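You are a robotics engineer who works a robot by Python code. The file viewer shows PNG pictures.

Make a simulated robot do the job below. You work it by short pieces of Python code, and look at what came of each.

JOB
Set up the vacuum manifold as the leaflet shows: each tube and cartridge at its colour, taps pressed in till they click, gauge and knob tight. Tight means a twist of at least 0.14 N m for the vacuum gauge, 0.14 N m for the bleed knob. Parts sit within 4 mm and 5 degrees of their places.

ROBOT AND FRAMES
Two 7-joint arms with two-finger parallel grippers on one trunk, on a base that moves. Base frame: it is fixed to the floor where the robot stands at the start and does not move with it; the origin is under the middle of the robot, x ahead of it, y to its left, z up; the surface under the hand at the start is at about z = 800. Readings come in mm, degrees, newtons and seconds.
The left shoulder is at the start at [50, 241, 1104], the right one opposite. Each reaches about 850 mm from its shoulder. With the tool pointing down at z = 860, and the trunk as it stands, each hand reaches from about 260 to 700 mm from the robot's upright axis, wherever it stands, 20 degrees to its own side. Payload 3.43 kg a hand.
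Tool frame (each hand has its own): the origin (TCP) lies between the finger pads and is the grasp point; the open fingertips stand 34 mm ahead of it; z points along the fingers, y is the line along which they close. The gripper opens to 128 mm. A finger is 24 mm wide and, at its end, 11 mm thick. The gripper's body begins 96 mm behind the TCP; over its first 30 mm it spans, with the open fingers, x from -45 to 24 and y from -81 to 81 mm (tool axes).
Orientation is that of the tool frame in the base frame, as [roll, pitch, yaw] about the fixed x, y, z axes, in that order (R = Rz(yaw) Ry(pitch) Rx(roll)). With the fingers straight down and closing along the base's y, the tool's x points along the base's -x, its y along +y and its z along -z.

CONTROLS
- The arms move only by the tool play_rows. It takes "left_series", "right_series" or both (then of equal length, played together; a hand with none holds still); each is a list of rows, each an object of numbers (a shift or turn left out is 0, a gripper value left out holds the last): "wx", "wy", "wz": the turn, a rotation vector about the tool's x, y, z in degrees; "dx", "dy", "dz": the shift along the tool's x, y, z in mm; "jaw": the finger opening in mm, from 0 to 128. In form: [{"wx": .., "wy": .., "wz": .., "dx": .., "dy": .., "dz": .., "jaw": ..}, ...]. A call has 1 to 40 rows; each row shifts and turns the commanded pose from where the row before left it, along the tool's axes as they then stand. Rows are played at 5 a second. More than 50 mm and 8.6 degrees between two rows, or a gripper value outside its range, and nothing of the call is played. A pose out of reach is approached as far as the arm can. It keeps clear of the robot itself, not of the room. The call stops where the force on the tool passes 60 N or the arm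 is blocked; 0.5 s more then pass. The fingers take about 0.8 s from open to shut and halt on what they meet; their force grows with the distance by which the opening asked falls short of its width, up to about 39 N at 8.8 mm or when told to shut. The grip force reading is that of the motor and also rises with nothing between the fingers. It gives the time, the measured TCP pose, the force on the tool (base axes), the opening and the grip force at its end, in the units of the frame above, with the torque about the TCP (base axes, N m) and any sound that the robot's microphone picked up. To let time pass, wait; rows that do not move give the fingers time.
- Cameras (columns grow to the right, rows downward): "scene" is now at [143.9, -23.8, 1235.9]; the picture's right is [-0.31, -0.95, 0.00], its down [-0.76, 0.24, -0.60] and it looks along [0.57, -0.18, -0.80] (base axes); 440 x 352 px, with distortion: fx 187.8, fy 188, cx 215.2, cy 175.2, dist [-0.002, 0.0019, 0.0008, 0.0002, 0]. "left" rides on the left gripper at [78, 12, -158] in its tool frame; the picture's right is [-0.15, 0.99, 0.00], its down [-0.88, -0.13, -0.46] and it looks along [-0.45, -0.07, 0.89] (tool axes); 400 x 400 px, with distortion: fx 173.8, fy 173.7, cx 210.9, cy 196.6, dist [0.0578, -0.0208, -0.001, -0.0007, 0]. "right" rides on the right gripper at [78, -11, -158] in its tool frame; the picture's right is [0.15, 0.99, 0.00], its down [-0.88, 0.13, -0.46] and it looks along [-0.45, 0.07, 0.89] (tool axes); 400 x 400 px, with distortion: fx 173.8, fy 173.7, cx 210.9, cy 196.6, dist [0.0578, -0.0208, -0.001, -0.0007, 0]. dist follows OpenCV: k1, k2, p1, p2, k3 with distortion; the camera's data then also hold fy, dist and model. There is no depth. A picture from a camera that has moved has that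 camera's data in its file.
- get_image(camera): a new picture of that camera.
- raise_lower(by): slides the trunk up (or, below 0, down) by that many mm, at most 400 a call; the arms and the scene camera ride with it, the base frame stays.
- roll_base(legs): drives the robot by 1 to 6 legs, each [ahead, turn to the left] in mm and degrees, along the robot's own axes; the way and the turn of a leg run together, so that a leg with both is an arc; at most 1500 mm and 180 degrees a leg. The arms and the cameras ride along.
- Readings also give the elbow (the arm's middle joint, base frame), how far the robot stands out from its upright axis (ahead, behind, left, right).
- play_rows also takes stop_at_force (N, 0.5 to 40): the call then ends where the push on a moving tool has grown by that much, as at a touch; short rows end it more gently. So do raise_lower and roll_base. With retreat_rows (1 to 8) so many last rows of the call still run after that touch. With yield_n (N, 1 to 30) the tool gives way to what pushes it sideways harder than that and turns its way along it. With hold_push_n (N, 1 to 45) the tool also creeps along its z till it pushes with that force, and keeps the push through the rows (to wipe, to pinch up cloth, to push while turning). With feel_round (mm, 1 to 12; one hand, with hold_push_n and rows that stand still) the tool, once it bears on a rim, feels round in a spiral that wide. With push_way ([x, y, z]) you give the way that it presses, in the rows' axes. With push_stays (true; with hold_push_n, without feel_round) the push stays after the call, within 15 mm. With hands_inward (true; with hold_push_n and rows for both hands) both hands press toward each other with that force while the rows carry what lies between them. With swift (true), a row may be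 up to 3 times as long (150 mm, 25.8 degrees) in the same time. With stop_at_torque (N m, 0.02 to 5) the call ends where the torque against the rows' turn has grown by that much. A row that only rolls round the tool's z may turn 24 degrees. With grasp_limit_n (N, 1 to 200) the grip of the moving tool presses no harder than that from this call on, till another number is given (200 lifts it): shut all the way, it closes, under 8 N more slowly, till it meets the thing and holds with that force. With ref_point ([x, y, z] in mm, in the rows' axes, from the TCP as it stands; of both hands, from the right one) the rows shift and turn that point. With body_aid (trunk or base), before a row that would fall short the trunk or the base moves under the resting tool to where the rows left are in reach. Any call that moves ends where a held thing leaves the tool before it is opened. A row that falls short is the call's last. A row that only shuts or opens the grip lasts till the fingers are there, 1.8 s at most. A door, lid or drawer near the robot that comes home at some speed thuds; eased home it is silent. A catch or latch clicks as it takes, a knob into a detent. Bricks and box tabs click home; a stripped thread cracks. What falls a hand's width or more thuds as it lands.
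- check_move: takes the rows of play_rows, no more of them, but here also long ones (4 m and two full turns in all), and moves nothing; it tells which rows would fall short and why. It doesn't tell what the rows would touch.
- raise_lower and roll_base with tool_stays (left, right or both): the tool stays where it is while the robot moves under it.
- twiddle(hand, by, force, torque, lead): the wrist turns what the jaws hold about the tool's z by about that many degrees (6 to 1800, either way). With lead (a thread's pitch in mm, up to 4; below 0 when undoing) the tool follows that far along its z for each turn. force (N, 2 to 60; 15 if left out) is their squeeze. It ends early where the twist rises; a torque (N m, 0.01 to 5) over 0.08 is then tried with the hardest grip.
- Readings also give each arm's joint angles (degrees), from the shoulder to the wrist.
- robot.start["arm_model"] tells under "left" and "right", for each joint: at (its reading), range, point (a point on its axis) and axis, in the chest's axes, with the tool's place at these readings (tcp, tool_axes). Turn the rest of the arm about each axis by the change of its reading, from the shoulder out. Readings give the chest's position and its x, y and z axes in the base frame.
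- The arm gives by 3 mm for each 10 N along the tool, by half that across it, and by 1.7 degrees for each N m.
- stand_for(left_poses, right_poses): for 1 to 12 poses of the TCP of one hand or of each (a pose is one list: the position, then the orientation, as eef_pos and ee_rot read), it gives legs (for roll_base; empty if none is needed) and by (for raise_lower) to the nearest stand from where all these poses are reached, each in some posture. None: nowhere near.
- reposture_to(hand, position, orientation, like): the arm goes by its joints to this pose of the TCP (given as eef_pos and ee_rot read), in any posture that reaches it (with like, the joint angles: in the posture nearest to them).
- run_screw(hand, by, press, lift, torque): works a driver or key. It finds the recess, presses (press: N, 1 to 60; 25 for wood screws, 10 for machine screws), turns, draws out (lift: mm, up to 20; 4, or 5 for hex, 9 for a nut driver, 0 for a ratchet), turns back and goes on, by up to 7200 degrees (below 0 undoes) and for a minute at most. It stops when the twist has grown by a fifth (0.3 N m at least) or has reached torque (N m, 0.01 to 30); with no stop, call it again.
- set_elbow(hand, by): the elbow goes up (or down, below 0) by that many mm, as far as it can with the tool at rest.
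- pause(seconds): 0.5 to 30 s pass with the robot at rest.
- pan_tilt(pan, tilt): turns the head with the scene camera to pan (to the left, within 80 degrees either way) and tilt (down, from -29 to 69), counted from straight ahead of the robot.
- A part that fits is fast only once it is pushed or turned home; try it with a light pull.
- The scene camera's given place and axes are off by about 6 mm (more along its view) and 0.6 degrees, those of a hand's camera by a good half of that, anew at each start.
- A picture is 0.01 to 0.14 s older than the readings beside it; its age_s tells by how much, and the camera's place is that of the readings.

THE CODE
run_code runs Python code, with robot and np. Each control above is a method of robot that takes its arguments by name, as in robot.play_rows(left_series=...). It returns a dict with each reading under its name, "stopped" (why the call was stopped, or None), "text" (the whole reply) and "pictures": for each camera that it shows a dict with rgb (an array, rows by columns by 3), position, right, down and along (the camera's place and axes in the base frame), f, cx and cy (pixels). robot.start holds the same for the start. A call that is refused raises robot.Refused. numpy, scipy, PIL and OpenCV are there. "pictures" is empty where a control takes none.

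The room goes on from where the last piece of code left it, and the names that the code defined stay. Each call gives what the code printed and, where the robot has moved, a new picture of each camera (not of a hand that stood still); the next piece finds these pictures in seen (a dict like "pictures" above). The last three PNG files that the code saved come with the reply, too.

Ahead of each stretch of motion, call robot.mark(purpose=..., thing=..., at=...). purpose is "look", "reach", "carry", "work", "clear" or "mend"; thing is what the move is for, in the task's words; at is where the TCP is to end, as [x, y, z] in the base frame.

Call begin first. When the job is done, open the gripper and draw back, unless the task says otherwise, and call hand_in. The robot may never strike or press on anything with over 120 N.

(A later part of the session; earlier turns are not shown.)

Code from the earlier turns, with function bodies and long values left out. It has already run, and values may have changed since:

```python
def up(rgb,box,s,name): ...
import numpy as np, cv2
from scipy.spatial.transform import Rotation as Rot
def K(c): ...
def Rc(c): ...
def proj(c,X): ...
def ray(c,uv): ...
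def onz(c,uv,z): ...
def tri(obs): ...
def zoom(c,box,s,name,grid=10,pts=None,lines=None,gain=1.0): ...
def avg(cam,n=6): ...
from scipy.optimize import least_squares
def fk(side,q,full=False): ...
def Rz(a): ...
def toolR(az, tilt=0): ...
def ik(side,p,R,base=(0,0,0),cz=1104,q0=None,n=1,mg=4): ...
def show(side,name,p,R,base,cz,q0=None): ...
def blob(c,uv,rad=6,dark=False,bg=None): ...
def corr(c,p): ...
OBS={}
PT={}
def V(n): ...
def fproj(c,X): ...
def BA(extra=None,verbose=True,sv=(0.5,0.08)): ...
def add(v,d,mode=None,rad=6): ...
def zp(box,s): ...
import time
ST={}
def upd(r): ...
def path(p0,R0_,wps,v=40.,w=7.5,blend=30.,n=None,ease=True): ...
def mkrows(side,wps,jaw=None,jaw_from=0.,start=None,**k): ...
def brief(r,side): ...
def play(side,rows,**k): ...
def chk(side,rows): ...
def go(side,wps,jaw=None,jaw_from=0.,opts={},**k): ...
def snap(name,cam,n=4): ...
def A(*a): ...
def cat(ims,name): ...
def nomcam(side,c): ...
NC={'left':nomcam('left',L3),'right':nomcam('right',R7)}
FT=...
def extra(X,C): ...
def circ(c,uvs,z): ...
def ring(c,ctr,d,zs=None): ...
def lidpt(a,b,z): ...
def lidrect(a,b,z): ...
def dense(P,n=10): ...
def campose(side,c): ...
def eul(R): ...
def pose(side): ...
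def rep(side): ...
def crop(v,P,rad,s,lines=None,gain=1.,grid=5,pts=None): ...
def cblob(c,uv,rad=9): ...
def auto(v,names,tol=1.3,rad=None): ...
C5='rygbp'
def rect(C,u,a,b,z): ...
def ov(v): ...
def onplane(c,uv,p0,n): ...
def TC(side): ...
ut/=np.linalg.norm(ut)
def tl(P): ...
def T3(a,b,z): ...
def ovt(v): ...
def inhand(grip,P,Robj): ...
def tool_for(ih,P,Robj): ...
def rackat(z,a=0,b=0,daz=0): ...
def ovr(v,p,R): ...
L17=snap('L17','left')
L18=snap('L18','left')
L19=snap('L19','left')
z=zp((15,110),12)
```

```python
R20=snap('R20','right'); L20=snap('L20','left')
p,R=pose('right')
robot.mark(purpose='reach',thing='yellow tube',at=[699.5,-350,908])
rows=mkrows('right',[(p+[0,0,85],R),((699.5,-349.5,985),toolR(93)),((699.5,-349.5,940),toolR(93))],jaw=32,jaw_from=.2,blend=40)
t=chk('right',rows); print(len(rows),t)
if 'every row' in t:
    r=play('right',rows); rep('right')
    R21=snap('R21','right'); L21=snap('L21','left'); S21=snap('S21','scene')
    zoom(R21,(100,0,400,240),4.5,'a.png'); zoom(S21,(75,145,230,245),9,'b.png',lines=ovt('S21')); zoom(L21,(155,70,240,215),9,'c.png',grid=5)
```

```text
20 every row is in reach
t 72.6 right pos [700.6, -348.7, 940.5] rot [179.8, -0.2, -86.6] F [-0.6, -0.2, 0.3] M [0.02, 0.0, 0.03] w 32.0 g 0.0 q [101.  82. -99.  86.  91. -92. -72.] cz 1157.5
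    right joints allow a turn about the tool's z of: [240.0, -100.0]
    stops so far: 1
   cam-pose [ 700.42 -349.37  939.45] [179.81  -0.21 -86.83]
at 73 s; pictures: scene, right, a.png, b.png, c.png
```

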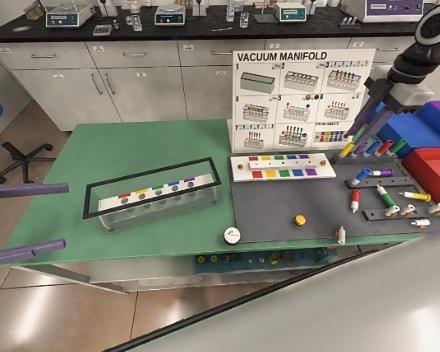

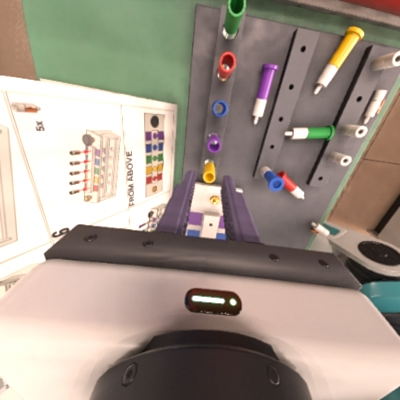

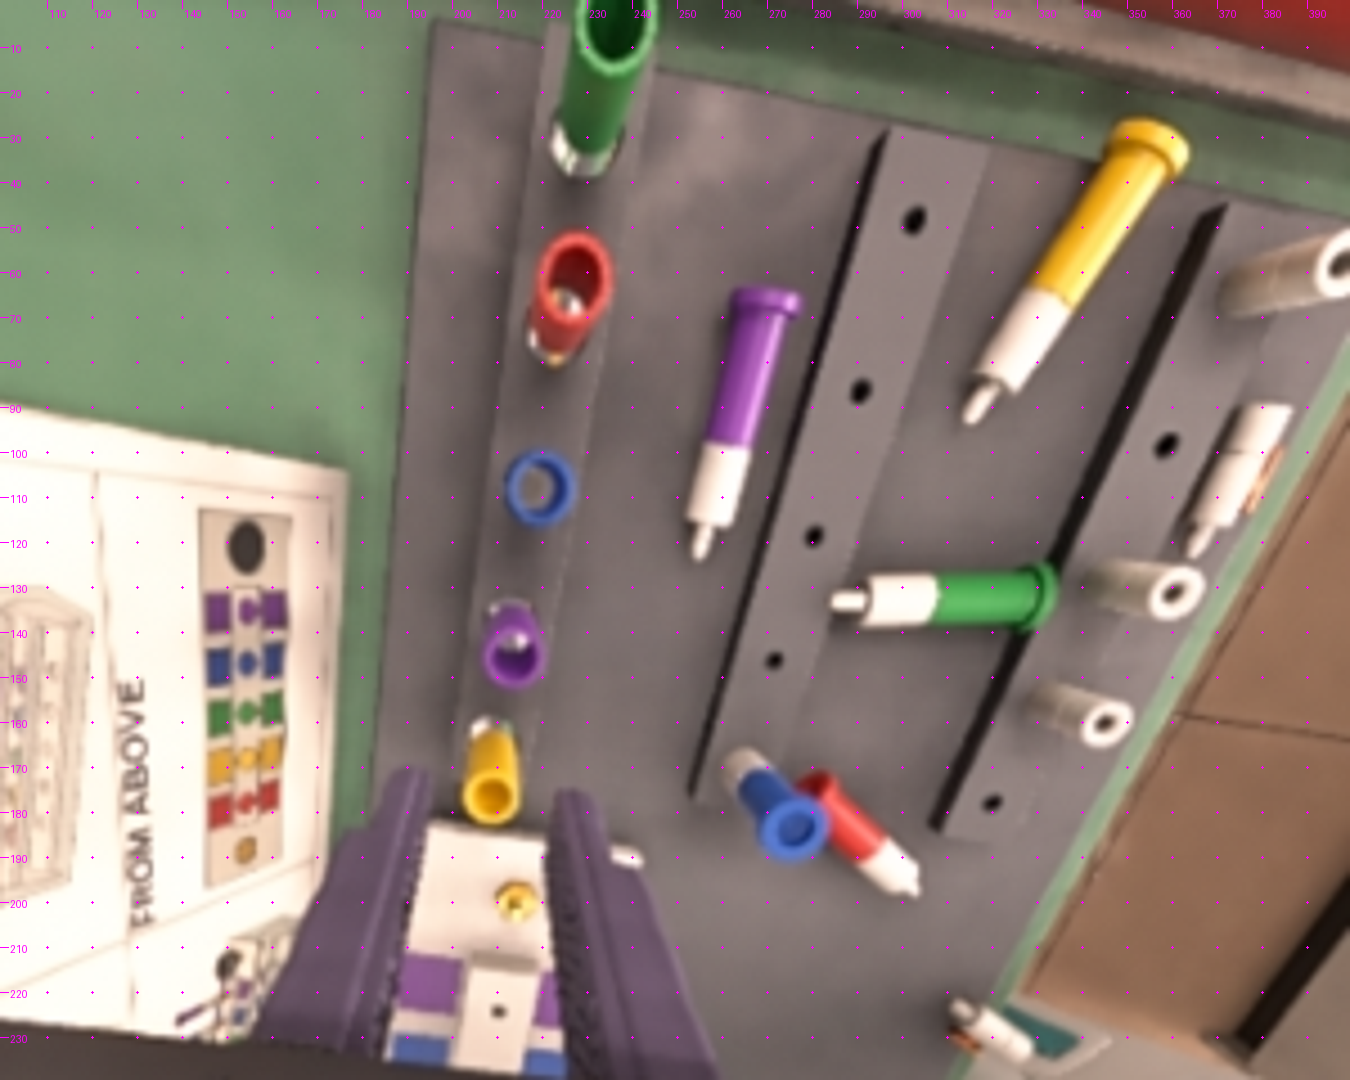

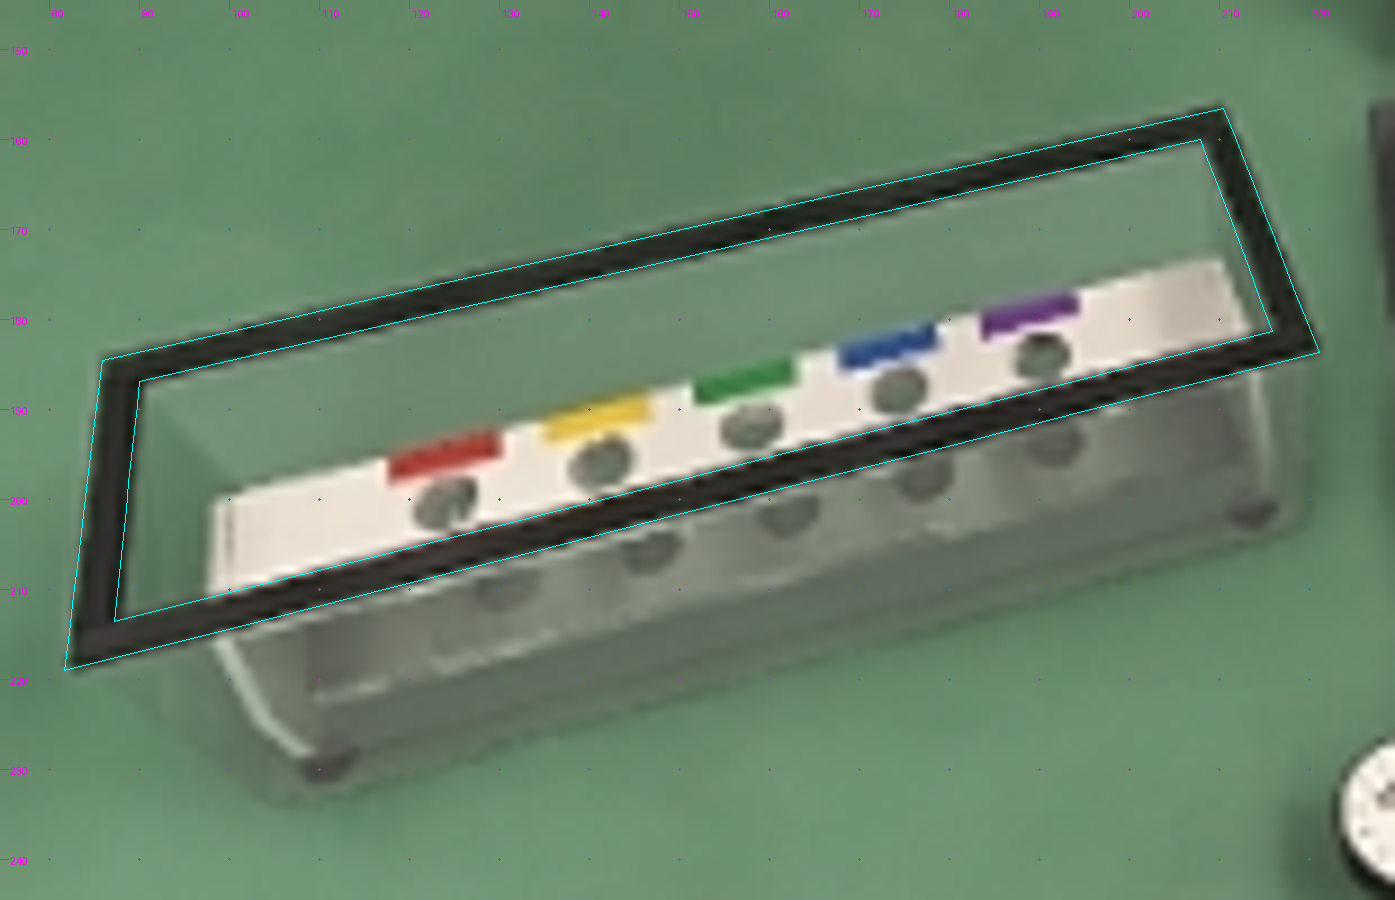

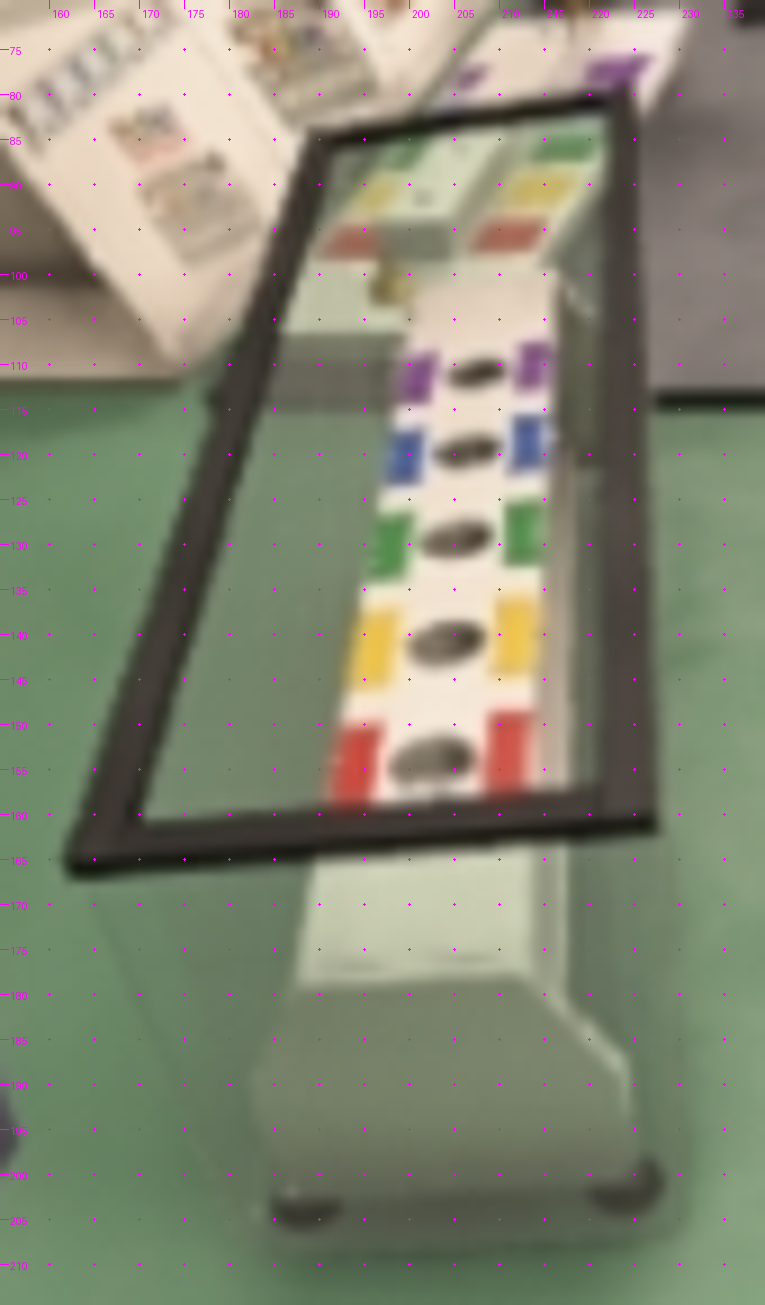

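```python
z=zp((100,0),4.5)
add('R21',dict(u_y=z(491,794),u_p=z(514,656),u_b=z(541,488),u_r=z(575,278),cB=z(794,829)))
add('R21',dict(ch4=z(914,220),ch3=z(861,391),ch2=z(814,536),ch1=z(774,660),th3=z(1167,445),th0=z(992,803),t1=z(1104,723),t2=z(1175,592),lh_p=z(498,1011)),'dark',5)
z=zp((75,145),9); add('S21',dict(H_r=z(445,503),H_y=z(601,463),H_g=z(751,426),H_b=z(898,390),H_p=z(1042,355),Rb_r=z(444,456),Rb_y=z(596,417),Rb_g=z(744,381),Rb_b=z(888,347),Rb_p=z(1030,314),M_BL=z(101,357),M_FL=z(69,668),M_BR=z(1224,106),M_FR=z(1318,350)))
z=zp((155,70),9); add('L21',dict(H_r=z(432,760),H_y=z(446,642),H_g=z(457,539),H_b=z(467,451),H_p=z(476,373),Rb_y=z(373,649),Rb_g=z(390,545),Rb_b=z(404,457),Rb_p=z(417,378),M_BL=z(62,868),M_FL=z(660,826),M_BR=z(308,132),M_FR=z(632,88)))
zoom(R20,(150,0,310,245),5,'a.png')
```

```text
at 73 s; pictures: a.png
```

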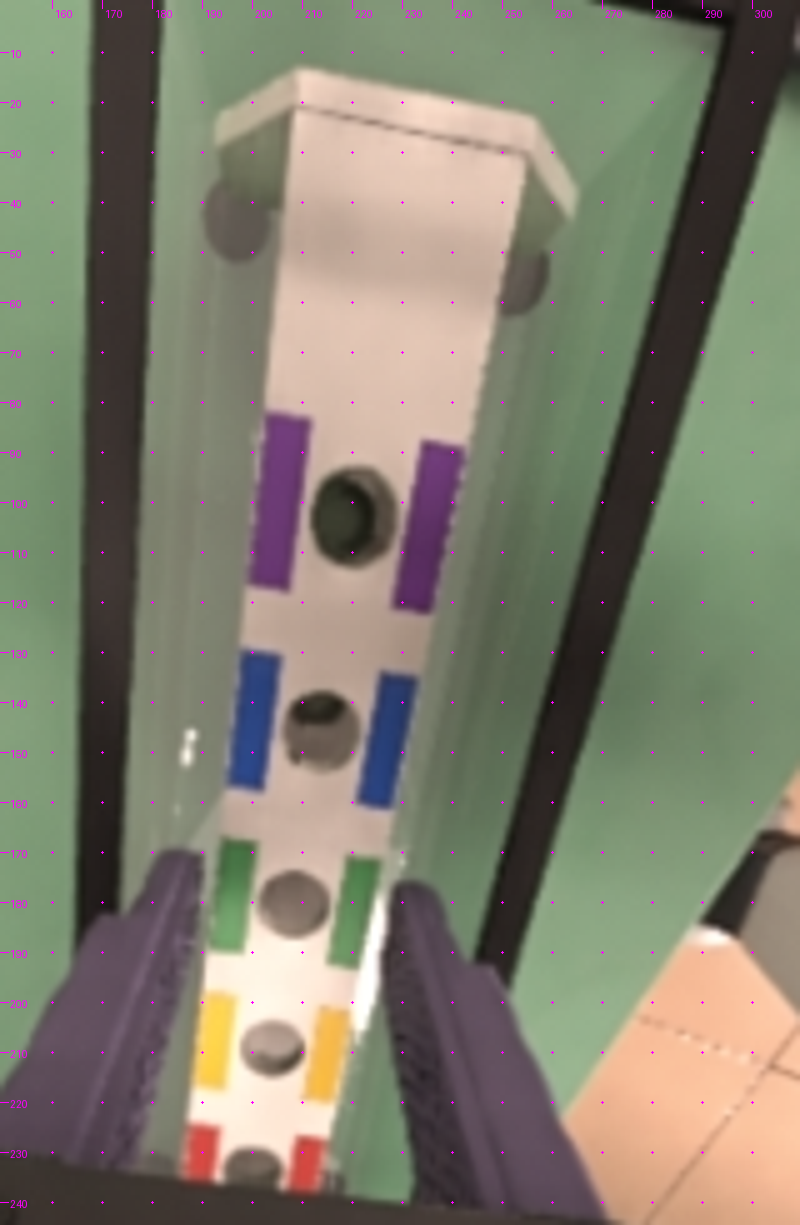

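```python
z=zp((150,0),5)
add('R20',dict(H_p=z(354,517),H_b=z(322,731),H_g=z(294,904),H_y=z(272,1048),Rb_p=z(280,503),Rb_b=z(255,721),Rb_g=z(232,896),Rb_y=z(213,1041)))
def extra(X,C):
    r=[]
    for sd,(w,uv) in FT.items():
        c=corr(NC[sd],C[sd]); P=A([12,-w/2,34],[-12,-w/2,34],[12,w/2,34],[-12,w/2,34]); r+=list(((fproj(c,P)-uv)/.5).ravel())
    def same(ks,sd=.3):
        zs=np.array([X[k][2] for k in ks if k in X]); return list((zs-zs.mean())/sd) if len(zs)>1 else []
    for g in (['lf_'+c for c in C5],['lh_'+c for c in C5],['rf_'+c for c in C5]+['rb_'+c for c in C5],['ch1','ch2','ch3','ch4'],['th0','th3'],['t1','t2','t4'],['u_'+c for c in C5],
              ['H_'+c for c in C5]+['Rb_'+c for c in C5],['P_'+c for c in C5],['Lf_'+c for c in C5]+['Lb_'+c for c in C5],
              ['k_FL','k_FR','k_BL','k_BR','K_FR','K_BR','K_FL','K_BL'],['M_FR','M_BR','M_FL','M_BL'],['f_FL','f_FR','f_BL','f_BR','g_FL','g_FR','g_BL','g_BR']): r+=same(g)
    return np.array(r)
t=time.time(); BA(extra,sv=(0.3,0.05)); print(time.time()-t)
for k in sorted(PT):
    if k[:2] in('H_','Rb','M_'): print(k,tl(PT[k])[0])
    if k[:2] in('u_','cB','t1','t2','t4','th'): print(k,PT[k])
```

```text
scene [ 5.96  2.51 12.19  0.47 -0.2   0.33] sd [0.54 0.79 0.59 0.08 0.05 0.05]
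left [ 4.28  0.9   0.88 -0.02 -0.28  0.35] sd [0.31 0.36 0.52 0.06 0.05 0.05]
right [ 2.53  0.86 -6.28 -0.1  -0.2   0.08] sd [0.41 0.4  0.61 0.07 0.06 0.05]
L0 19 rms 0.29 [ 0.03 -0.01  0.15 -0.02 -0.06  0.04] []
L10 18 rms 0.17 [ 0.37 -0.27 -0.26 -0.03 -0.01 -0.01] []
L11 21 rms 0.23 [ 0.34 -0.04  0.17 -0.    0.04 -0.07] []
L2 29 rms 0.34 [ 0.15  0.22  0.34  0.08 -0.02 -0.  ] [('rf_b', 0.8), ('rb_b', 0.9)]
L21 13 rms 0.16 [-0.26  0.17 -0.01  0.03  0.04  0.02] []
L3 6 rms 0.31 [-0.09  0.03 -0.24 -0.01 -0.    0.  ] []
L5 2 rms 0.07 [-0.15 -0.12 -0.14 -0.02  0.02  0.01] []
L6 5 rms 0.36 [ 0.27  0.03 -0.47  0.   -0.04 -0.01] []
L8 10 rms 0.27 [-0.33  0.05  0.4  -0.01  0.01  0.03] []
R0 17 rms 0.32 [ 0.33 -0.19 -0.01 -0.05 -0.06 -0.01] [('rf_b', 0.9)]
R11 26 rms 0.17 [-0.06 -0.05  0.32  0.   -0.01  0.01] []
R2 28 rms 0.38 [-0.41 -0.02 -0.01 -0.01  0.09  0.01] [('lf_p', 0.9), ('rf_r', 0.9), ('rb_p', 0.8)]
R20 8 rms 0.12 [ 0.48 -0.08 -0.23 -0.01 -0.04 -0.  ] []
R21 14 rms 0.14 [-0.02  0.2  -0.19  0.03 -0.    0.  ] []
R7 22 rms 0.14 [-0.14  0.03 -0.05  0.01  0.03 -0.01] []
S0 29 rms 0.35 [ 0.12 -0.05 -0.17 -0.03 -0.02 -0.01] [('rf_p', 1.2)]
S11 23 rms 0.18 [-0.04  0.07 -0.04  0.02  0.02 -0.01] []
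S18 4 rms 0.24 [ 0.02  0.06  0.    0.01 -0.01 -0.02] []
S2 29 rms 0.32 [ 0.03 -0.01 -0.01 -0.   -0.01  0.07] [('rf_r', 1.0)]
S21 13 rms 0.26 [-0.11 -0.    0.12  0.    0.01  0.01] []
S7 14 rms 0.24 [-0.   -0.06  0.11 -0.    0.   -0.02] []
33.50210404396057
H_b [-43.27  -0.55 864.68]
H_g [ -1.64  -0.45 864.69]
H_p [-84.69  -0.33 864.7 ]
H_r [ 82.04  -1.02 864.81]
H_y [ 40.04  -0.63 864.64]
M_BL [154.64  44.33 902.35]
M_BR [-155.62   44.42  902.14]
M_FL [154.51 -46.03 901.91]
M_FR [-155.33  -45.42  901.97]
Rb_b [-43.15  14.56 864.79]
Rb_g [ -1.55  14.89 864.8 ]
Rb_p [-84.79  14.61 864.82]
Rb_y [ 40.16  15.13 864.66]
cB [ 605.29 -355.54  880.08]
t1 [ 507.08 -399.87  849.5 ]
t2 [ 509.06 -439.55  849.42]
t4 [ 513.13 -519.42  849.5 ]
th0 [ 505.31 -359.84  817.65]
th3 [ 511.25 -479.39  817.76]
u_b [ 703.71 -430.17  889.41]
u_g [ 707.6  -509.69  889.37]
u_p [ 701.87 -390.24  889.29]
u_r [ 705.59 -470.    889.51]
u_y [ 700.04 -351.08  889.23]
at 73 s; pictures: none, as the robot has not moved
```

```python
class Halt(Exception): pass
def ok(r):
    if r['stopped']: raise Halt(r['stopped'])
    return r
def HOLE(c): return T3(-1.55+41.7*(2-C5.index(c)),-0.55-0.15*(2-C5.index(c)),864.7)
Rpk=toolR(93); Rpl=toolR(106.5)
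def tube_pick_carry(c,name,via=[],hover=14):
    global TG
    P=PT['u_'+c]; g=A(P[0],P[1],907.3)
    robot.mark(purpose='reach',thing=name,at=g.round().tolist())
    rows=mkrows('right',via+[(g,Rpk)],jaw=30,jaw_from=.15,blend=35,v=40 if via else 16)
    ok(play('right',rows+[dict(jaw=0)],grasp_limit_n=18)); TG=rep('right')
    H=HOLE(c); robot.mark(purpose='carry',thing=name,at=[round(H[0]),round(H[1]),906])
    p,R=TG
    rows=mkrows('right',[(p+[0,0,30],R)],n=3,ease=False)
    rows+=mkrows('right',[(p+[0,0,118],R),(A(H[0],H[1],1022),Rpl),(A(H[0],H[1],864.7+hover+97),Rpl)],start=(p+[0,0,30],R),blend=22)
    ok(play('right',rows)); return rep('right')
p,R=tube_pick_carry('y','yellow tube')
def look3(tag):
    return snap('R'+tag,'right'),snap('L'+tag,'left'),snap('S'+tag,'scene')
look3('22')
def axis(v,P,z0,z1): return proj(V(v),np.linspace(A(P[0],P[1],z0),A(P[0],P[1],z1),8))
H=HOLE('y')
cat([crop('R22',H+[0,0,30],35,9,lines=[axis('R22',H,864.7,960),ring(V('R22'),H,16.5)]),crop('L22',H+[0,0,45],40,8,lines=[axis('L22',H,864.7,960)]),crop('S22',H+[0,0,45],30,10,lines=[axis('S22',H,864.7,960)])],'a.png')
```

```text
t 75.4 right pos [699.1, -351.8, 909.0] rot [-179.6, 0.4, -87.3] F [0.6, -0.4, -0.5] M [-0.01, -0.02, 0.0] w 15.2 g 19.0 q [  97.   83. -100.   87.   91.  -87.  -72.] cz 1157.5
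    right joints allow a turn about the tool's z of: [240.0, -100.0]
    stops so far: 1
   cam-pose [ 700.09 -352.31  909.88] [-179.77    0.17  -87.4 ]
t 80.7 right pos [532.6, 240.2, 976.6] rot [179.8, 0.2, -73.4] F [0.6, -0.8, 0.6] M [-0.01, 0.02, 0.0] w 15.2 g 18.6 q [101.   0. -94.  80. 102. -88. -10.] cz 1157.3
    right joints allow a turn about the tool's z of: [200.0, -160.0]
    stops so far: 1
   cam-pose [534.96 240.11 976.86] [179.72   0.22 -73.38]
at 81 s; pictures: scene, right, a.png
```

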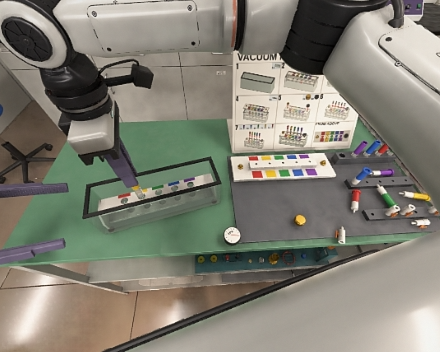

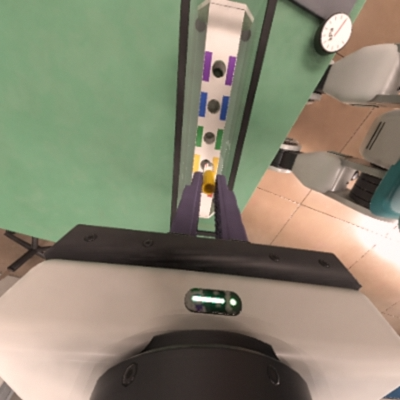

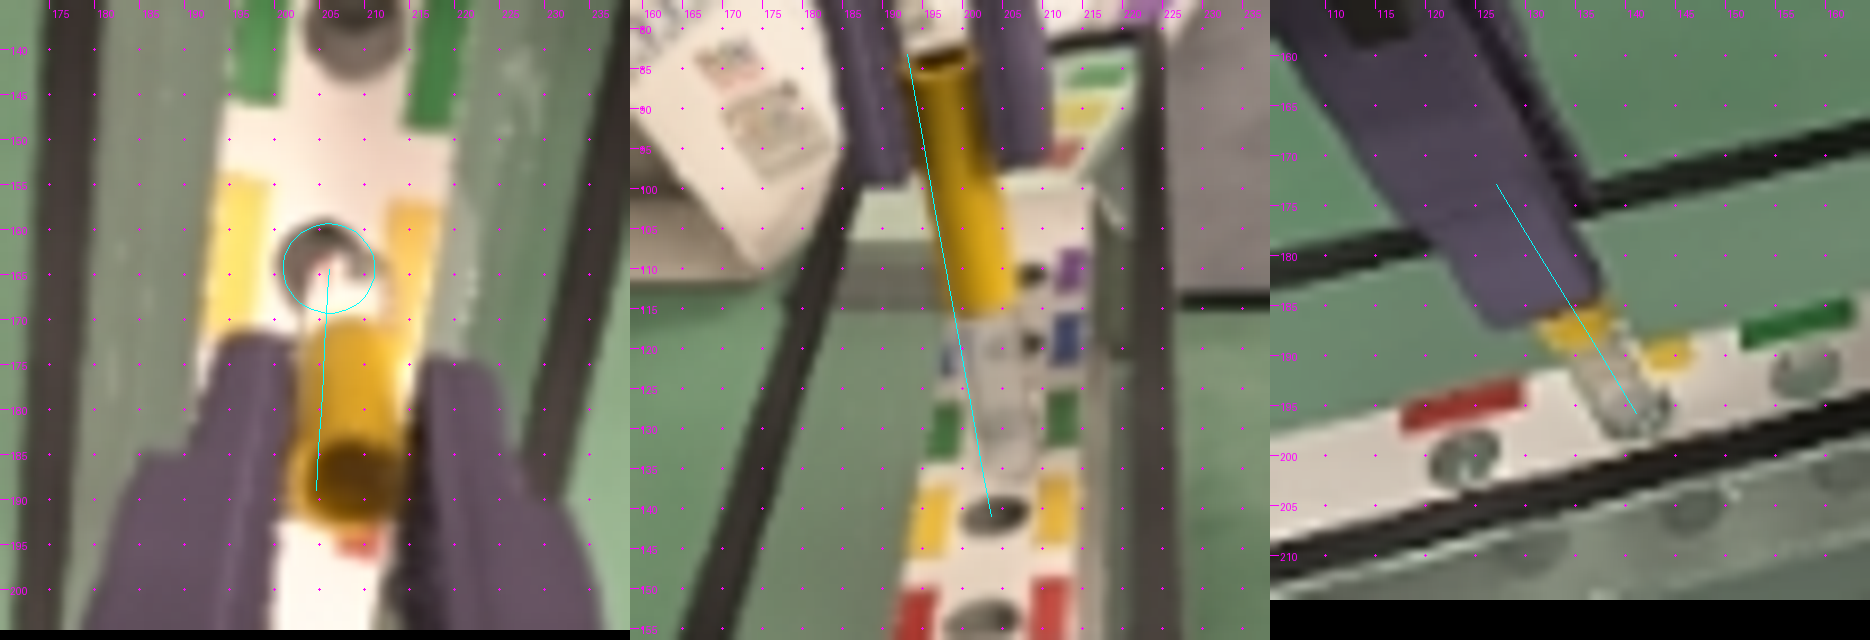

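```python
src5='''
TR={}
def tr_reset(side,p,R): TR[side]=dict(p=p.copy(),R=R.copy(),seg=0,H=[(p.copy(),R.copy(),p.copy(),R.copy(),0)])
def tr_est(side):
    T=TR[side]; H=T['H'][-14:]; segs=sorted({h[4] for h in H}); c=T['p']
    def f(x):
        G=Rot.from_rotvec(np.radians(x[:3])); r=[]
        for k,(pt,Rt,pm,Rm,s) in enumerate(H):
            i=segs.index(s); r+=list((G.apply(pt-c)+c+x[3+3*i:6+3*i]-pm)/1.0); r+=list(np.degrees((G*Rot.from_matrix(Rt@Rm.T)).as_rotvec())/.3)
        return np.array(r)
    x=least_squares(f,np.zeros(3+3*len(segs))).x; i=segs.index(T['seg'])
    return c+x[3+3*i:6+3*i],Rot.from_rotvec(np.radians(x[:3])).as_matrix()@T['R']
def cmd(side): return tr_est(side) if side in TR else pose(side)
def integ(p,R,rows):
    for w in rows:
        p=p+R@A(w.get('dx',0),w.get('dy',0),w.get('dz',0)); R=R@Rot.from_rotvec(np.radians([w.get('wx',0),w.get('wy',0),w.get('wz',0)])).as_matrix()
    return p,R
def track(side,rows,r,k):
    pm,Rm=pose(side)
    if side not in TR or 'is now the measured one' in r['text'] or 'yield_n' in k: tr_reset(side,pm,Rm); return pm,Rm
    T=TR[side]; F=np.linalg.norm(r[side+'_force'])
    if r['stopped']:
        import re
        m=re.search(r'stopped in row (\\d+)',r['text']); n=int(m.group(1)) if m else len(rows)
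        if any(abs(w.get(a,0))>.3 for w in rows for a in('wx','wy','wz')): tr_reset(side,pm,Rm); return pm,Rm
        rows=rows[:n]
    T['p'],T['R']=integ(T['p'],T['R'],rows)
    new=bool(r['stopped']) or 'hold_push_n' in k
    if new: T['seg']+=1
    if new or F<3:
        f=A(*r[side+'_force']); zt=Rm[:,2]; sag=.3*(f@zt)*zt+.15*(f-(f@zt)*zt) if F>=3 else 0
        T['H'].append((T['p'].copy(),T['R'].copy(),pm-sag,Rm,T['seg']))
    return pm,Rm
def play(side,rows,**k):
    r=upd(robot.play_rows(**{side+'_series':rows},**k)); brief(r,side); pm,Rm=track(side,rows,r,k); pc,Rc_=cmd(side)
    print('   pose',pm,eul(Rm),'| minus cmd',pm-pc,np.degrees(Rot.from_matrix(Rm@Rc_.T).as_rotvec())); return r
def mkrows(side,wps,jaw=None,jaw_from=0.,start=None,**k):
    p,R=cmd(side) if start is None else start; rows=[]
    for q,Q,s in path(p,R,wps,**k):
        d=R.T@(q-p); wv=np.degrees(Rot.from_matrix(R.T@Q).as_rotvec())
        row=dict(dx=d[0],dy=d[1],dz=d[2],wx=wv[0],wy=wv[1],wz=wv[2])
        if jaw is not None and s>=jaw_from: row['jaw']=jaw
        rows.append({a:round(float(b),4) for a,b in row.items()}); p,R=q,Q
    return rows
def rel(side,ds):
    R=cmd(side)[1]; return [dict(zip(('dx','dy','dz'),[round(float(x),3) for x in R.T@np.array(d,float)])) for d in ds]
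def brief(r,side):
    t=r['text'].split('\\n'); keys=('time','left_','right_','trunk','robot x','stands out','chest','head pan','stops so far','left joints allow','right joints allow')
    print('t',r['time'],side,'F',r[side+'_force'],'M',r[side+'_moment'],'w',r[side+'_width'],'g',r[side+'_gripper_force'],'q',np.round(r[side+'_joint angles']))
    for l in t:
        if not l.startswith(keys) or (side+'_mean' in l): print('   ',l)
'''
open('h5.py','w').write(src5); exec(src5)
tr_reset('right',*TG); T=TR['right']; T['p']=A(H[0],H[1],864.7+14+97); T['R']=Rpl.copy(); T['H'].append((T['p'].copy(),Rpl.copy(),p,R,0))
pc,Rc_=cmd('right'); print(pc,eul(Rc_))
# tube in the hand
top=onplane(TC('right'),(208.0,187.7),(0,0,0),(0,1,0)); print('top',top, 'expected',TG[1].T@(PT['u_y']-TG[0]))
print('L: top',tl(onplane(V('L22'),(197.2,83.5),p,ut)),'bottom',tl(onplane(V('L22'),(205.0,135.5),p,ut)),'tcp',tl(p))
```

```text
[535.05 241.25 976.94] [179.88   0.13 -73.25]
top [ 0.73  0.   15.3 ] expected [-1.18  0.08 20.65]
L: top [[ 37.92  -6.31 958.44]] bottom [[ 37.92  -4.73 874.61]] tcp [[ 37.92  -4.08 976.86]]
at 81 s; pictures: none, as the robot has not moved
```

```python
def tube_target(c,z):
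    d=TG[1].T@(PT['u_'+c]-TG[0]); d[1]=0; d[2]=0; H=HOLE(c); return A(H[0],H[1],z)-Rpl@d
def tube_insert(c):
    rows=mkrows('right',[(tube_target(c,972),Rpl)],n=2,ease=False)
    rows+=mkrows('right',[(tube_target(c,904),Rpl)],start=(tube_target(c,972),Rpl),v=5,ease=False)
    r=play('right',rows,stop_at_force=3.5); return r
r=tube_insert('y'); look3('23')
cat([crop('R23',H+[0,0,10],35,9),crop('L23',H+[0,0,10],40,8,lines=[axis('L23',H,864.7,960)]),crop('S23',H+[0,0,10],30,10,lines=[axis('S23',H,864.7,960)])],'a.png')
```

```text
t 84.3 right F [-0.8, 0.9, 0.0] M [0.01, 0.03, -0.02] w 15.2 g 18.9 q [ 95.  -0. -98.  80.  96. -83. -10.]
    stopped in row 16 (right hand): the force on the tool changed by as much as was asked; the commanded pose now lies on the row's line, as far along as the tool got
   pose [537.37 242.72 913.21] [-179.85    0.03  -73.31] | minus cmd [0. 0. 0.] [ 0.06 -0.09  0.17]
at 84 s; pictures: scene, right, a.png
```

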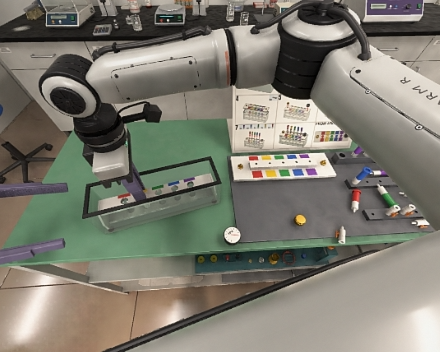

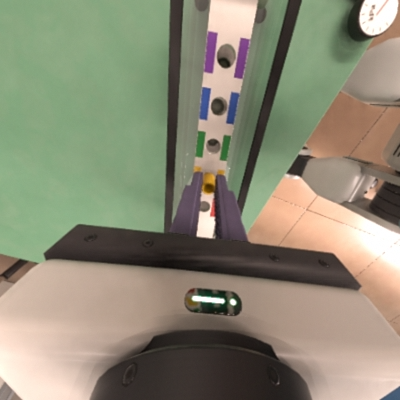

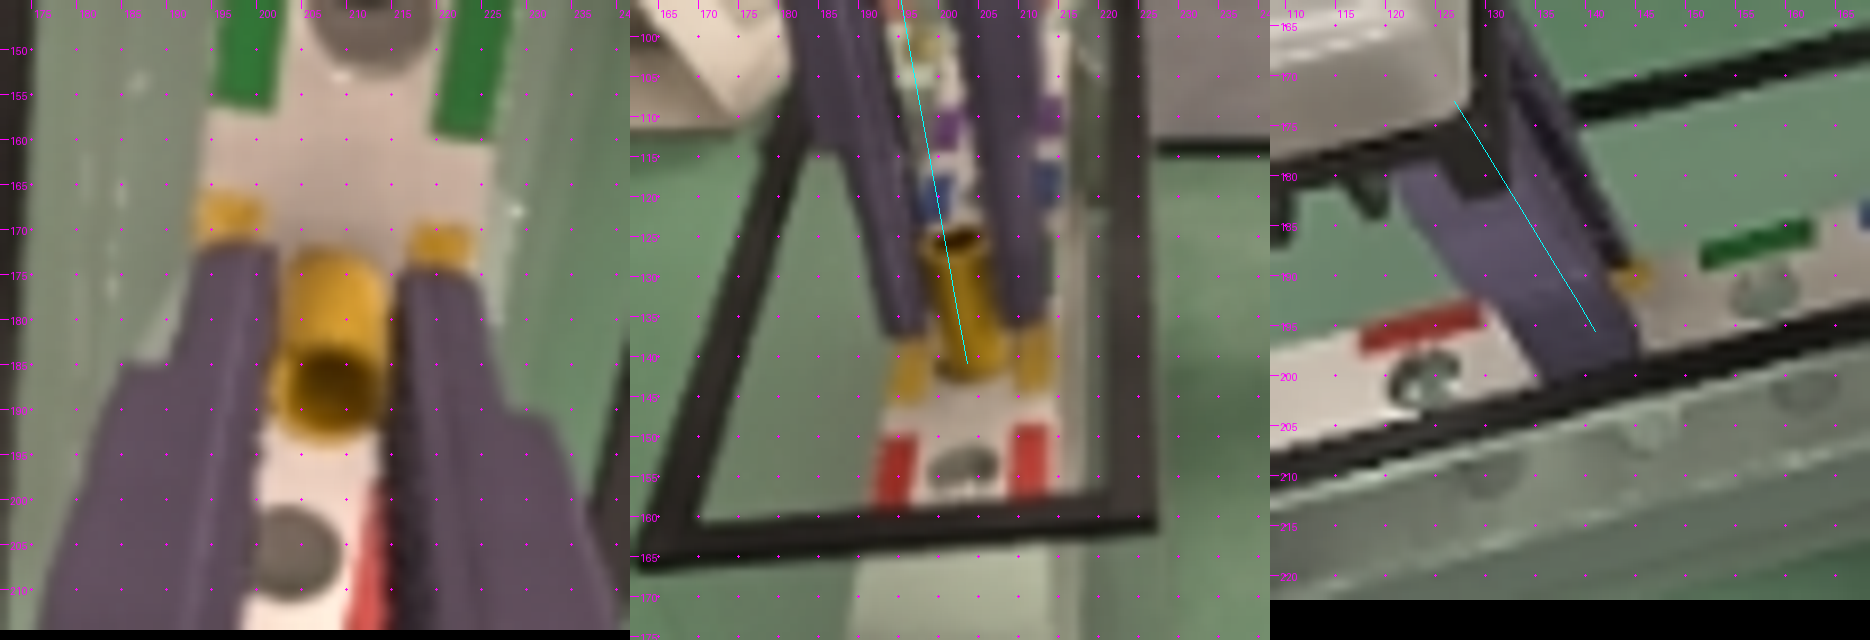

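```python
def tube_next(prev,c,name):
    global TG
    p,R=cmd('right'); robot.mark(purpose='clear',thing=prev,at=[round(p[0]),round(p[1]),975])
    ok(play('right',[dict(jaw=28)]))
    P=PT['u_'+c]
    return tube_pick_carry(c,name,via=[(p+[0,0,75],R),(A(P[0],P[1],985),Rpk)],hover=16)
def tube_pick_carry(c,name,via=[],hover=14):
    global TG
    P=PT['u_'+c]; g=A(P[0],P[1],907.3)
    robot.mark(purpose='reach',thing=name,at=g.round().tolist())
    rows=mkrows('right',via+[(g,Rpk)],blend=35,v=40)
    ok(play('right',rows)); pm,Rm=pose('right')
    e=np.linalg.norm((pm-g)[:2])
    if e>3.5: raise Halt('off by %.1f'%e)
    ok(play('right',[dict(jaw=0)],grasp_limit_n=18)); TG=pose('right')
    if not 13<ST['right_width']<17: raise Halt('width')
    H=HOLE(c); robot.mark(purpose='carry',thing=name,at=[round(H[0]),round(H[1]),910])
    p,R=cmd('right')
    rows=mkrows('right',[(p+[0,0,30],R)],n=3,ease=False)
    rows+=mkrows('right',[(p+[0,0,118],R),(tube_target(c,1022),Rpl),(tube_target(c,864.7+hover+97),Rpl)],start=(p+[0,0,30],R),blend=22)
    ok(play('right',rows)); p,R=pose('right'); print('hover error (u,n)',(tl(p)-tl(tube_target(c,p[2])))[0,:2])
    look3('h'); 
    cat([crop('Rh',H+[0,0,30],35,8,lines=[axis('Rh',H,864.7,960),ring(V('Rh'),H,16.5)]),crop('Lh',T3(0,0,900),62,4.5,lines=[axis('Lh',H,864.7,960)],grid=10),crop('Sh',H+[0,0,45],30,9,lines=[axis('Sh',H,864.7,960)])],'a.png')
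    return p,R
p,R=tube_next('yellow tube','p','purple tube')
```

```text
t 85.2 right F [0.8, -0.1, -0.7] M [-0.04, 0.0, 0.01] w 28.0 g 0.0 q [ 95.  -0. -98.  80.  96. -83. -10.]
    right_mean force: [0.12, -0.22, 0.26]
   pose [537.4  242.7  913.22] [-179.87    0.03  -73.31] | minus cmd [ 0.02 -0.01  0.  ] [ 0.04 -0.05  0.15]
t 90.3 right F [0.2, 0.5, 0.3] M [-0.03, 0.01, 0.02] w 28.0 g 0.1 q [ 90.  84. -92.  81.  90. -88. -79.]
   pose [ 700.11 -390.76  908.09] [179.79  -0.34 -87.  ] | minus cmd [-0.67 -0.22  0.18] [-0.29  0.15  0.07]
t 91.7 right F [-1.1, -0.7, -0.7] M [-0.01, -0.02, -0.03] w 15.0 g 19.2 q [ 90.  84. -92.  81.  90. -88. -79.]
    right_mean force: [0.0, 0.18, 0.35]
   pose [ 701.76 -390.63  908.6 ] [-180.     -0.37  -86.97] | minus cmd [ 0.59 -0.09  0.35] [-0.28 -0.06  0.07]
t 96.6 right F [0.3, 0.5, 0.1] M [0.01, 0.0, 0.03] w 15.0 g 18.6 q [ 96.  22. -87.  99.  96. -94. -12.]
   pose [573.33 123.77 975.94] [179.95   0.24 -73.93] | minus cmd [-0.3   0.68 -1.37] [ 0.23  0.11 -0.41]
hover error (u,n) [ 0.93 -0.05]
at 97 s; pictures: scene, right, a.png
```

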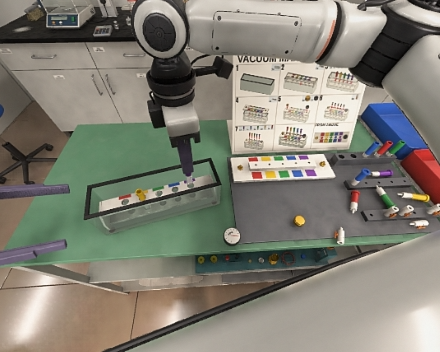

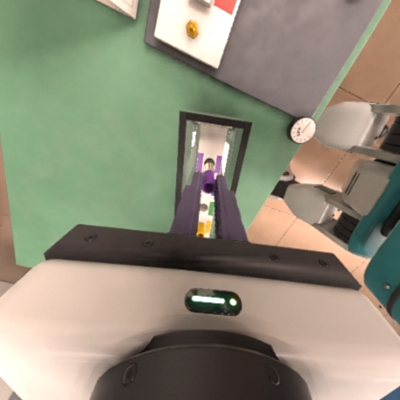

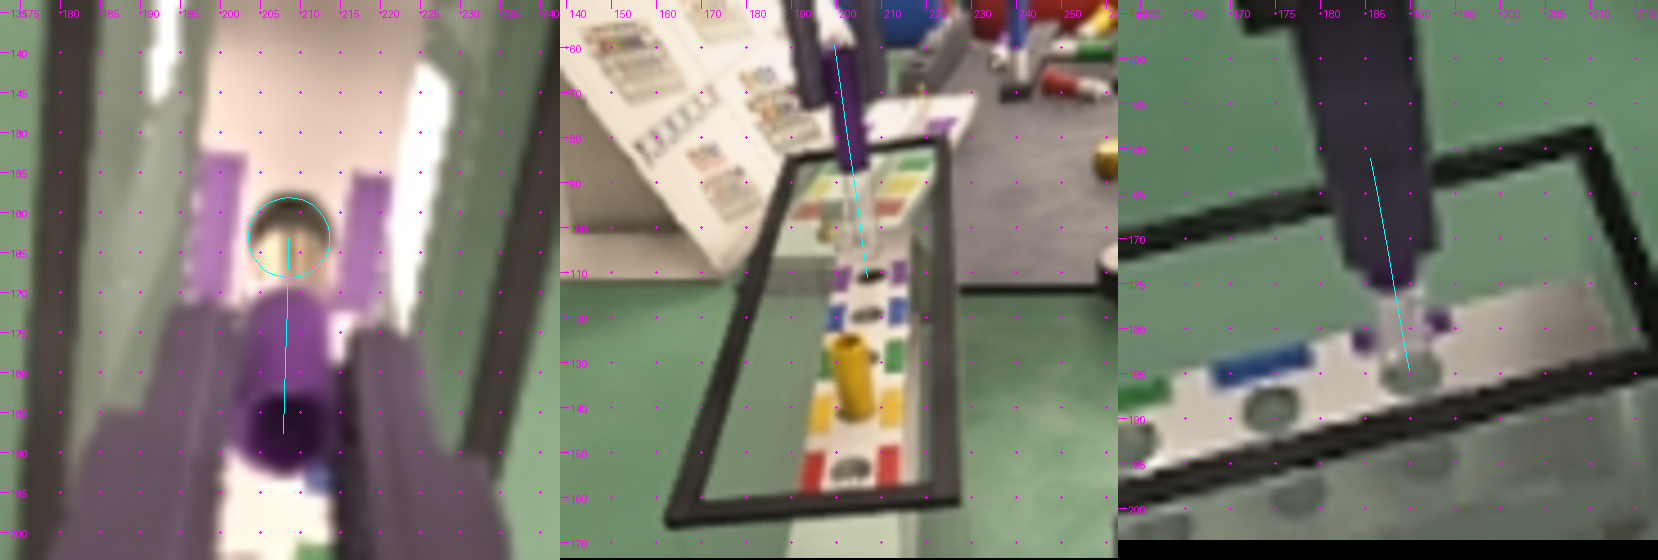

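```python
def tube_insert(c):
    zb=889.3-(TG[0][2]-907.3)*0  # unused
    zend=TG[0][2]+3.3
    rows=mkrows('right',[(tube_target(c,zend-6),Rpl)],v=5,ease=False)
    r=play('right',rows,stop_at_force=3.5); p,R=pose('right'); print('seat z minus expected',round(p[2]-zend,1))
    if abs(p[2]-zend)>3: raise Halt('tube height')
tube_insert('p'); p,R=tube_next('purple tube','b','blue tube')
```

```text
t 100.2 right F [-0.9, -1.1, -0.1] M [0.0, 0.03, 0.01] w 15.0 g 19.1 q [ 89.  23. -91. 100.  89. -88. -12.]
    stopped in row 15 (right hand): the force on the tool changed by as much as was asked; the commanded pose now lies on the row's line, as far along as the tool got
   pose [575.33 123.4  913.03] [-180.      0.25  -73.89] | minus cmd [ 0.  0. -0.] [ 0.23  0.07 -0.38]
seat z minus expected 1.1
t 100.9 right F [1.0, 0.3, -0.1] M [0.02, -0.01, 0.01] w 28.0 g 0.1 q [ 89.  23. -91. 100.  89. -88. -12.]
    right_mean force: [0.11, -0.21, 0.58]
   pose [575.3  123.37 913.03] [179.99   0.24 -73.89] | minus cmd [-0.02 -0.01 -0.  ] [ 0.21  0.07 -0.36]
t 105.6 right F [-0.4, -0.7, -0.1] M [0.02, 0.01, 0.0] w 28.0 g 0.1 q [ 79.  84. -80.  74.  89. -89. -86.]
   pose [ 702.31 -429.18  904.79] [179.78   0.03 -86.92] | minus cmd [-0.82  0.68 -1.37] [-0.02  0.2   0.1 ]
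t 106.7 right F [0.2, 0.7, -0.9] M [-0.05, 0.03, 0.0] w 15.0 g 14.1 q [ 79.  84. -80.  74.  89. -89. -86.]
    right_mean force: [0.15, -0.1, 0.04]
   pose [ 703.99 -428.81  906.03] [179.74   0.06 -86.91] | minus cmd [ 0.57  0.77 -0.08] [0.01 0.21 0.09]
t 111.9 right F [0.0, -0.5, 0.5] M [0.05, 0.02, -0.02] w 14.9 g 16.7 q [ 94.  14. -84.  93.  94. -97. -10.]
   pose [560.54 163.83 977.98] [-179.97   -0.08  -73.33] | minus cmd [-0.42 -0.62  0.22] [-0.07 -0.04  0.16]
hover error (u,n) [-0.6 -0.8]
at 112 s; pictures: scene, right, a.png
```

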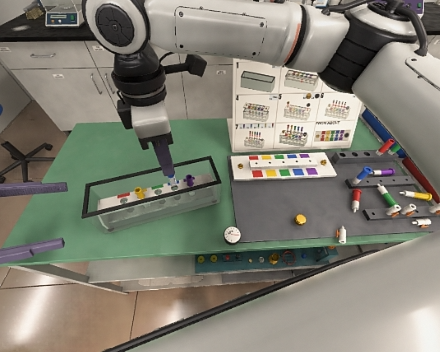

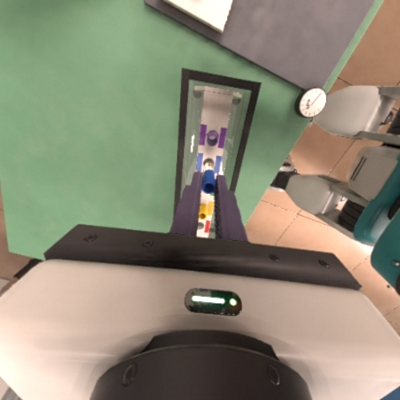

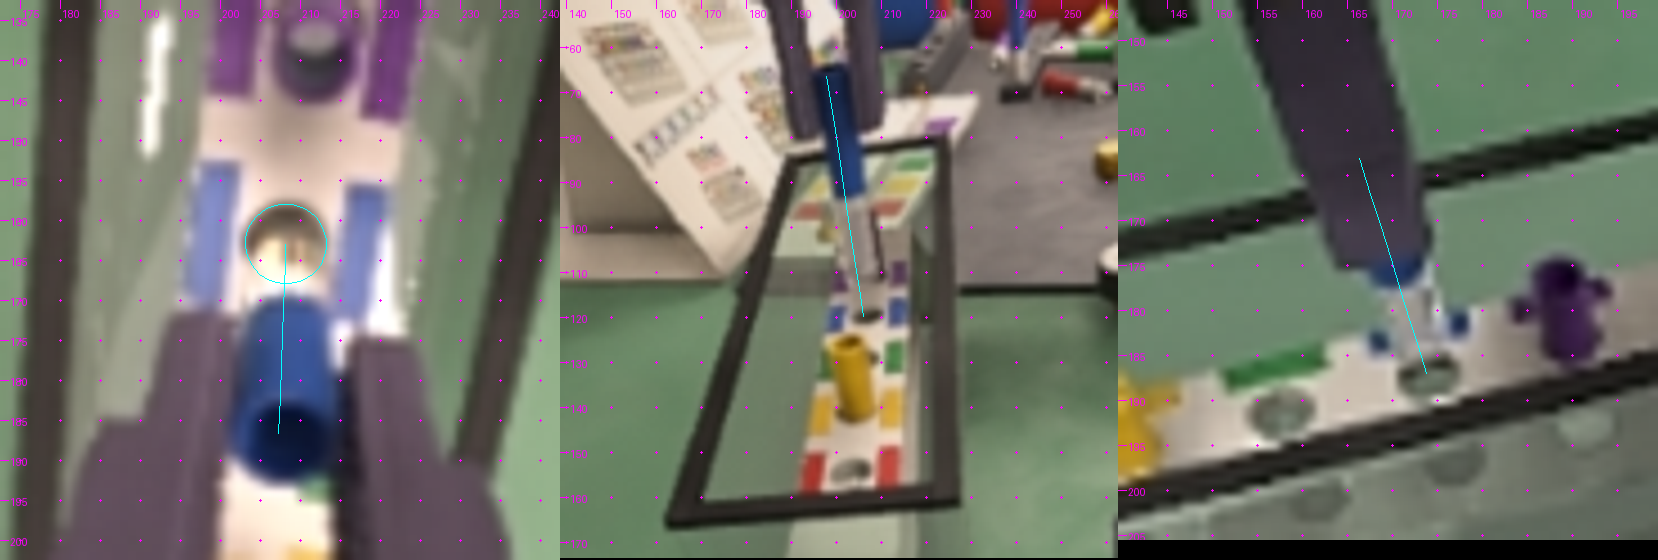

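```python
tube_insert('b'); p,R=tube_next('blue tube','r','red tube')
```

```text
t 115.5 right F [-0.4, 0.1, 0.4] M [0.01, 0.0, 0.03] w 14.9 g 16.7 q [ 87.  15. -88.  94.  87. -92. -10.]
    stopped in row 15 (right hand): the force on the tool changed by as much as was asked; the commanded pose now lies on the row's line, as far along as the tool got
   pose [559.   165.08 909.38] [179.97  -0.02 -73.38] | minus cmd [0. 0. 0.] [-0.03  0.03  0.11]
seat z minus expected 0.0
t 116.1 right F [0.5, -0.5, -0.3] M [-0.01, -0.01, -0.01] w 28.2 g 0.0 q [ 87.  15. -88.  94.  87. -92. -10.]
    right_mean force: [-0.13, 0.1, 0.15]
   pose [559.48 164.97 909.38] [179.95  -0.02 -73.4 ] | minus cmd [ 0.24 -0.05 -0.  ] [-0.03  0.03  0.1 ]
t 121.2 right F [-0.2, 0.2, 0.1] M [-0.02, 0.0, -0.02] w 28.2 g 0.1 q [ 76.  84. -75.  66.  88. -90. -94.]
   pose [ 705.7  -468.99  907.82] [179.84  -0.08 -86.92] | minus cmd [0.08 0.68 0.28] [-0.08  0.13  0.08]
t 122.6 right F [0.6, 0.6, 0.7] M [-0.01, 0.02, -0.04] w 14.9 g 18.4 q [ 76.  84. -75.  66.  88. -90. -94.]
    right_mean force: [0.1, -0.11, -0.03]
   pose [ 705.16 -469.16  906.28] [-179.95   -0.16  -86.91] | minus cmd [-0.35  0.38 -0.9 ] [-0.15 -0.07  0.09]
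t 128.6 right F [0.3, 1.2, 0.4] M [0.04, 0.0, 0.0] w 14.9 g 18.5 q [ 95.  -9. -85.  69.  93. -96. -11.]
   pose [526.88 283.06 977.35] [-179.86   -0.02  -73.64] | minus cmd [ 1.09 -0.74 -0.27] [ 0.03 -0.15 -0.12]
hover error (u,n) [-1.27  1.21]
at 129 s; pictures: scene, right, a.png
```

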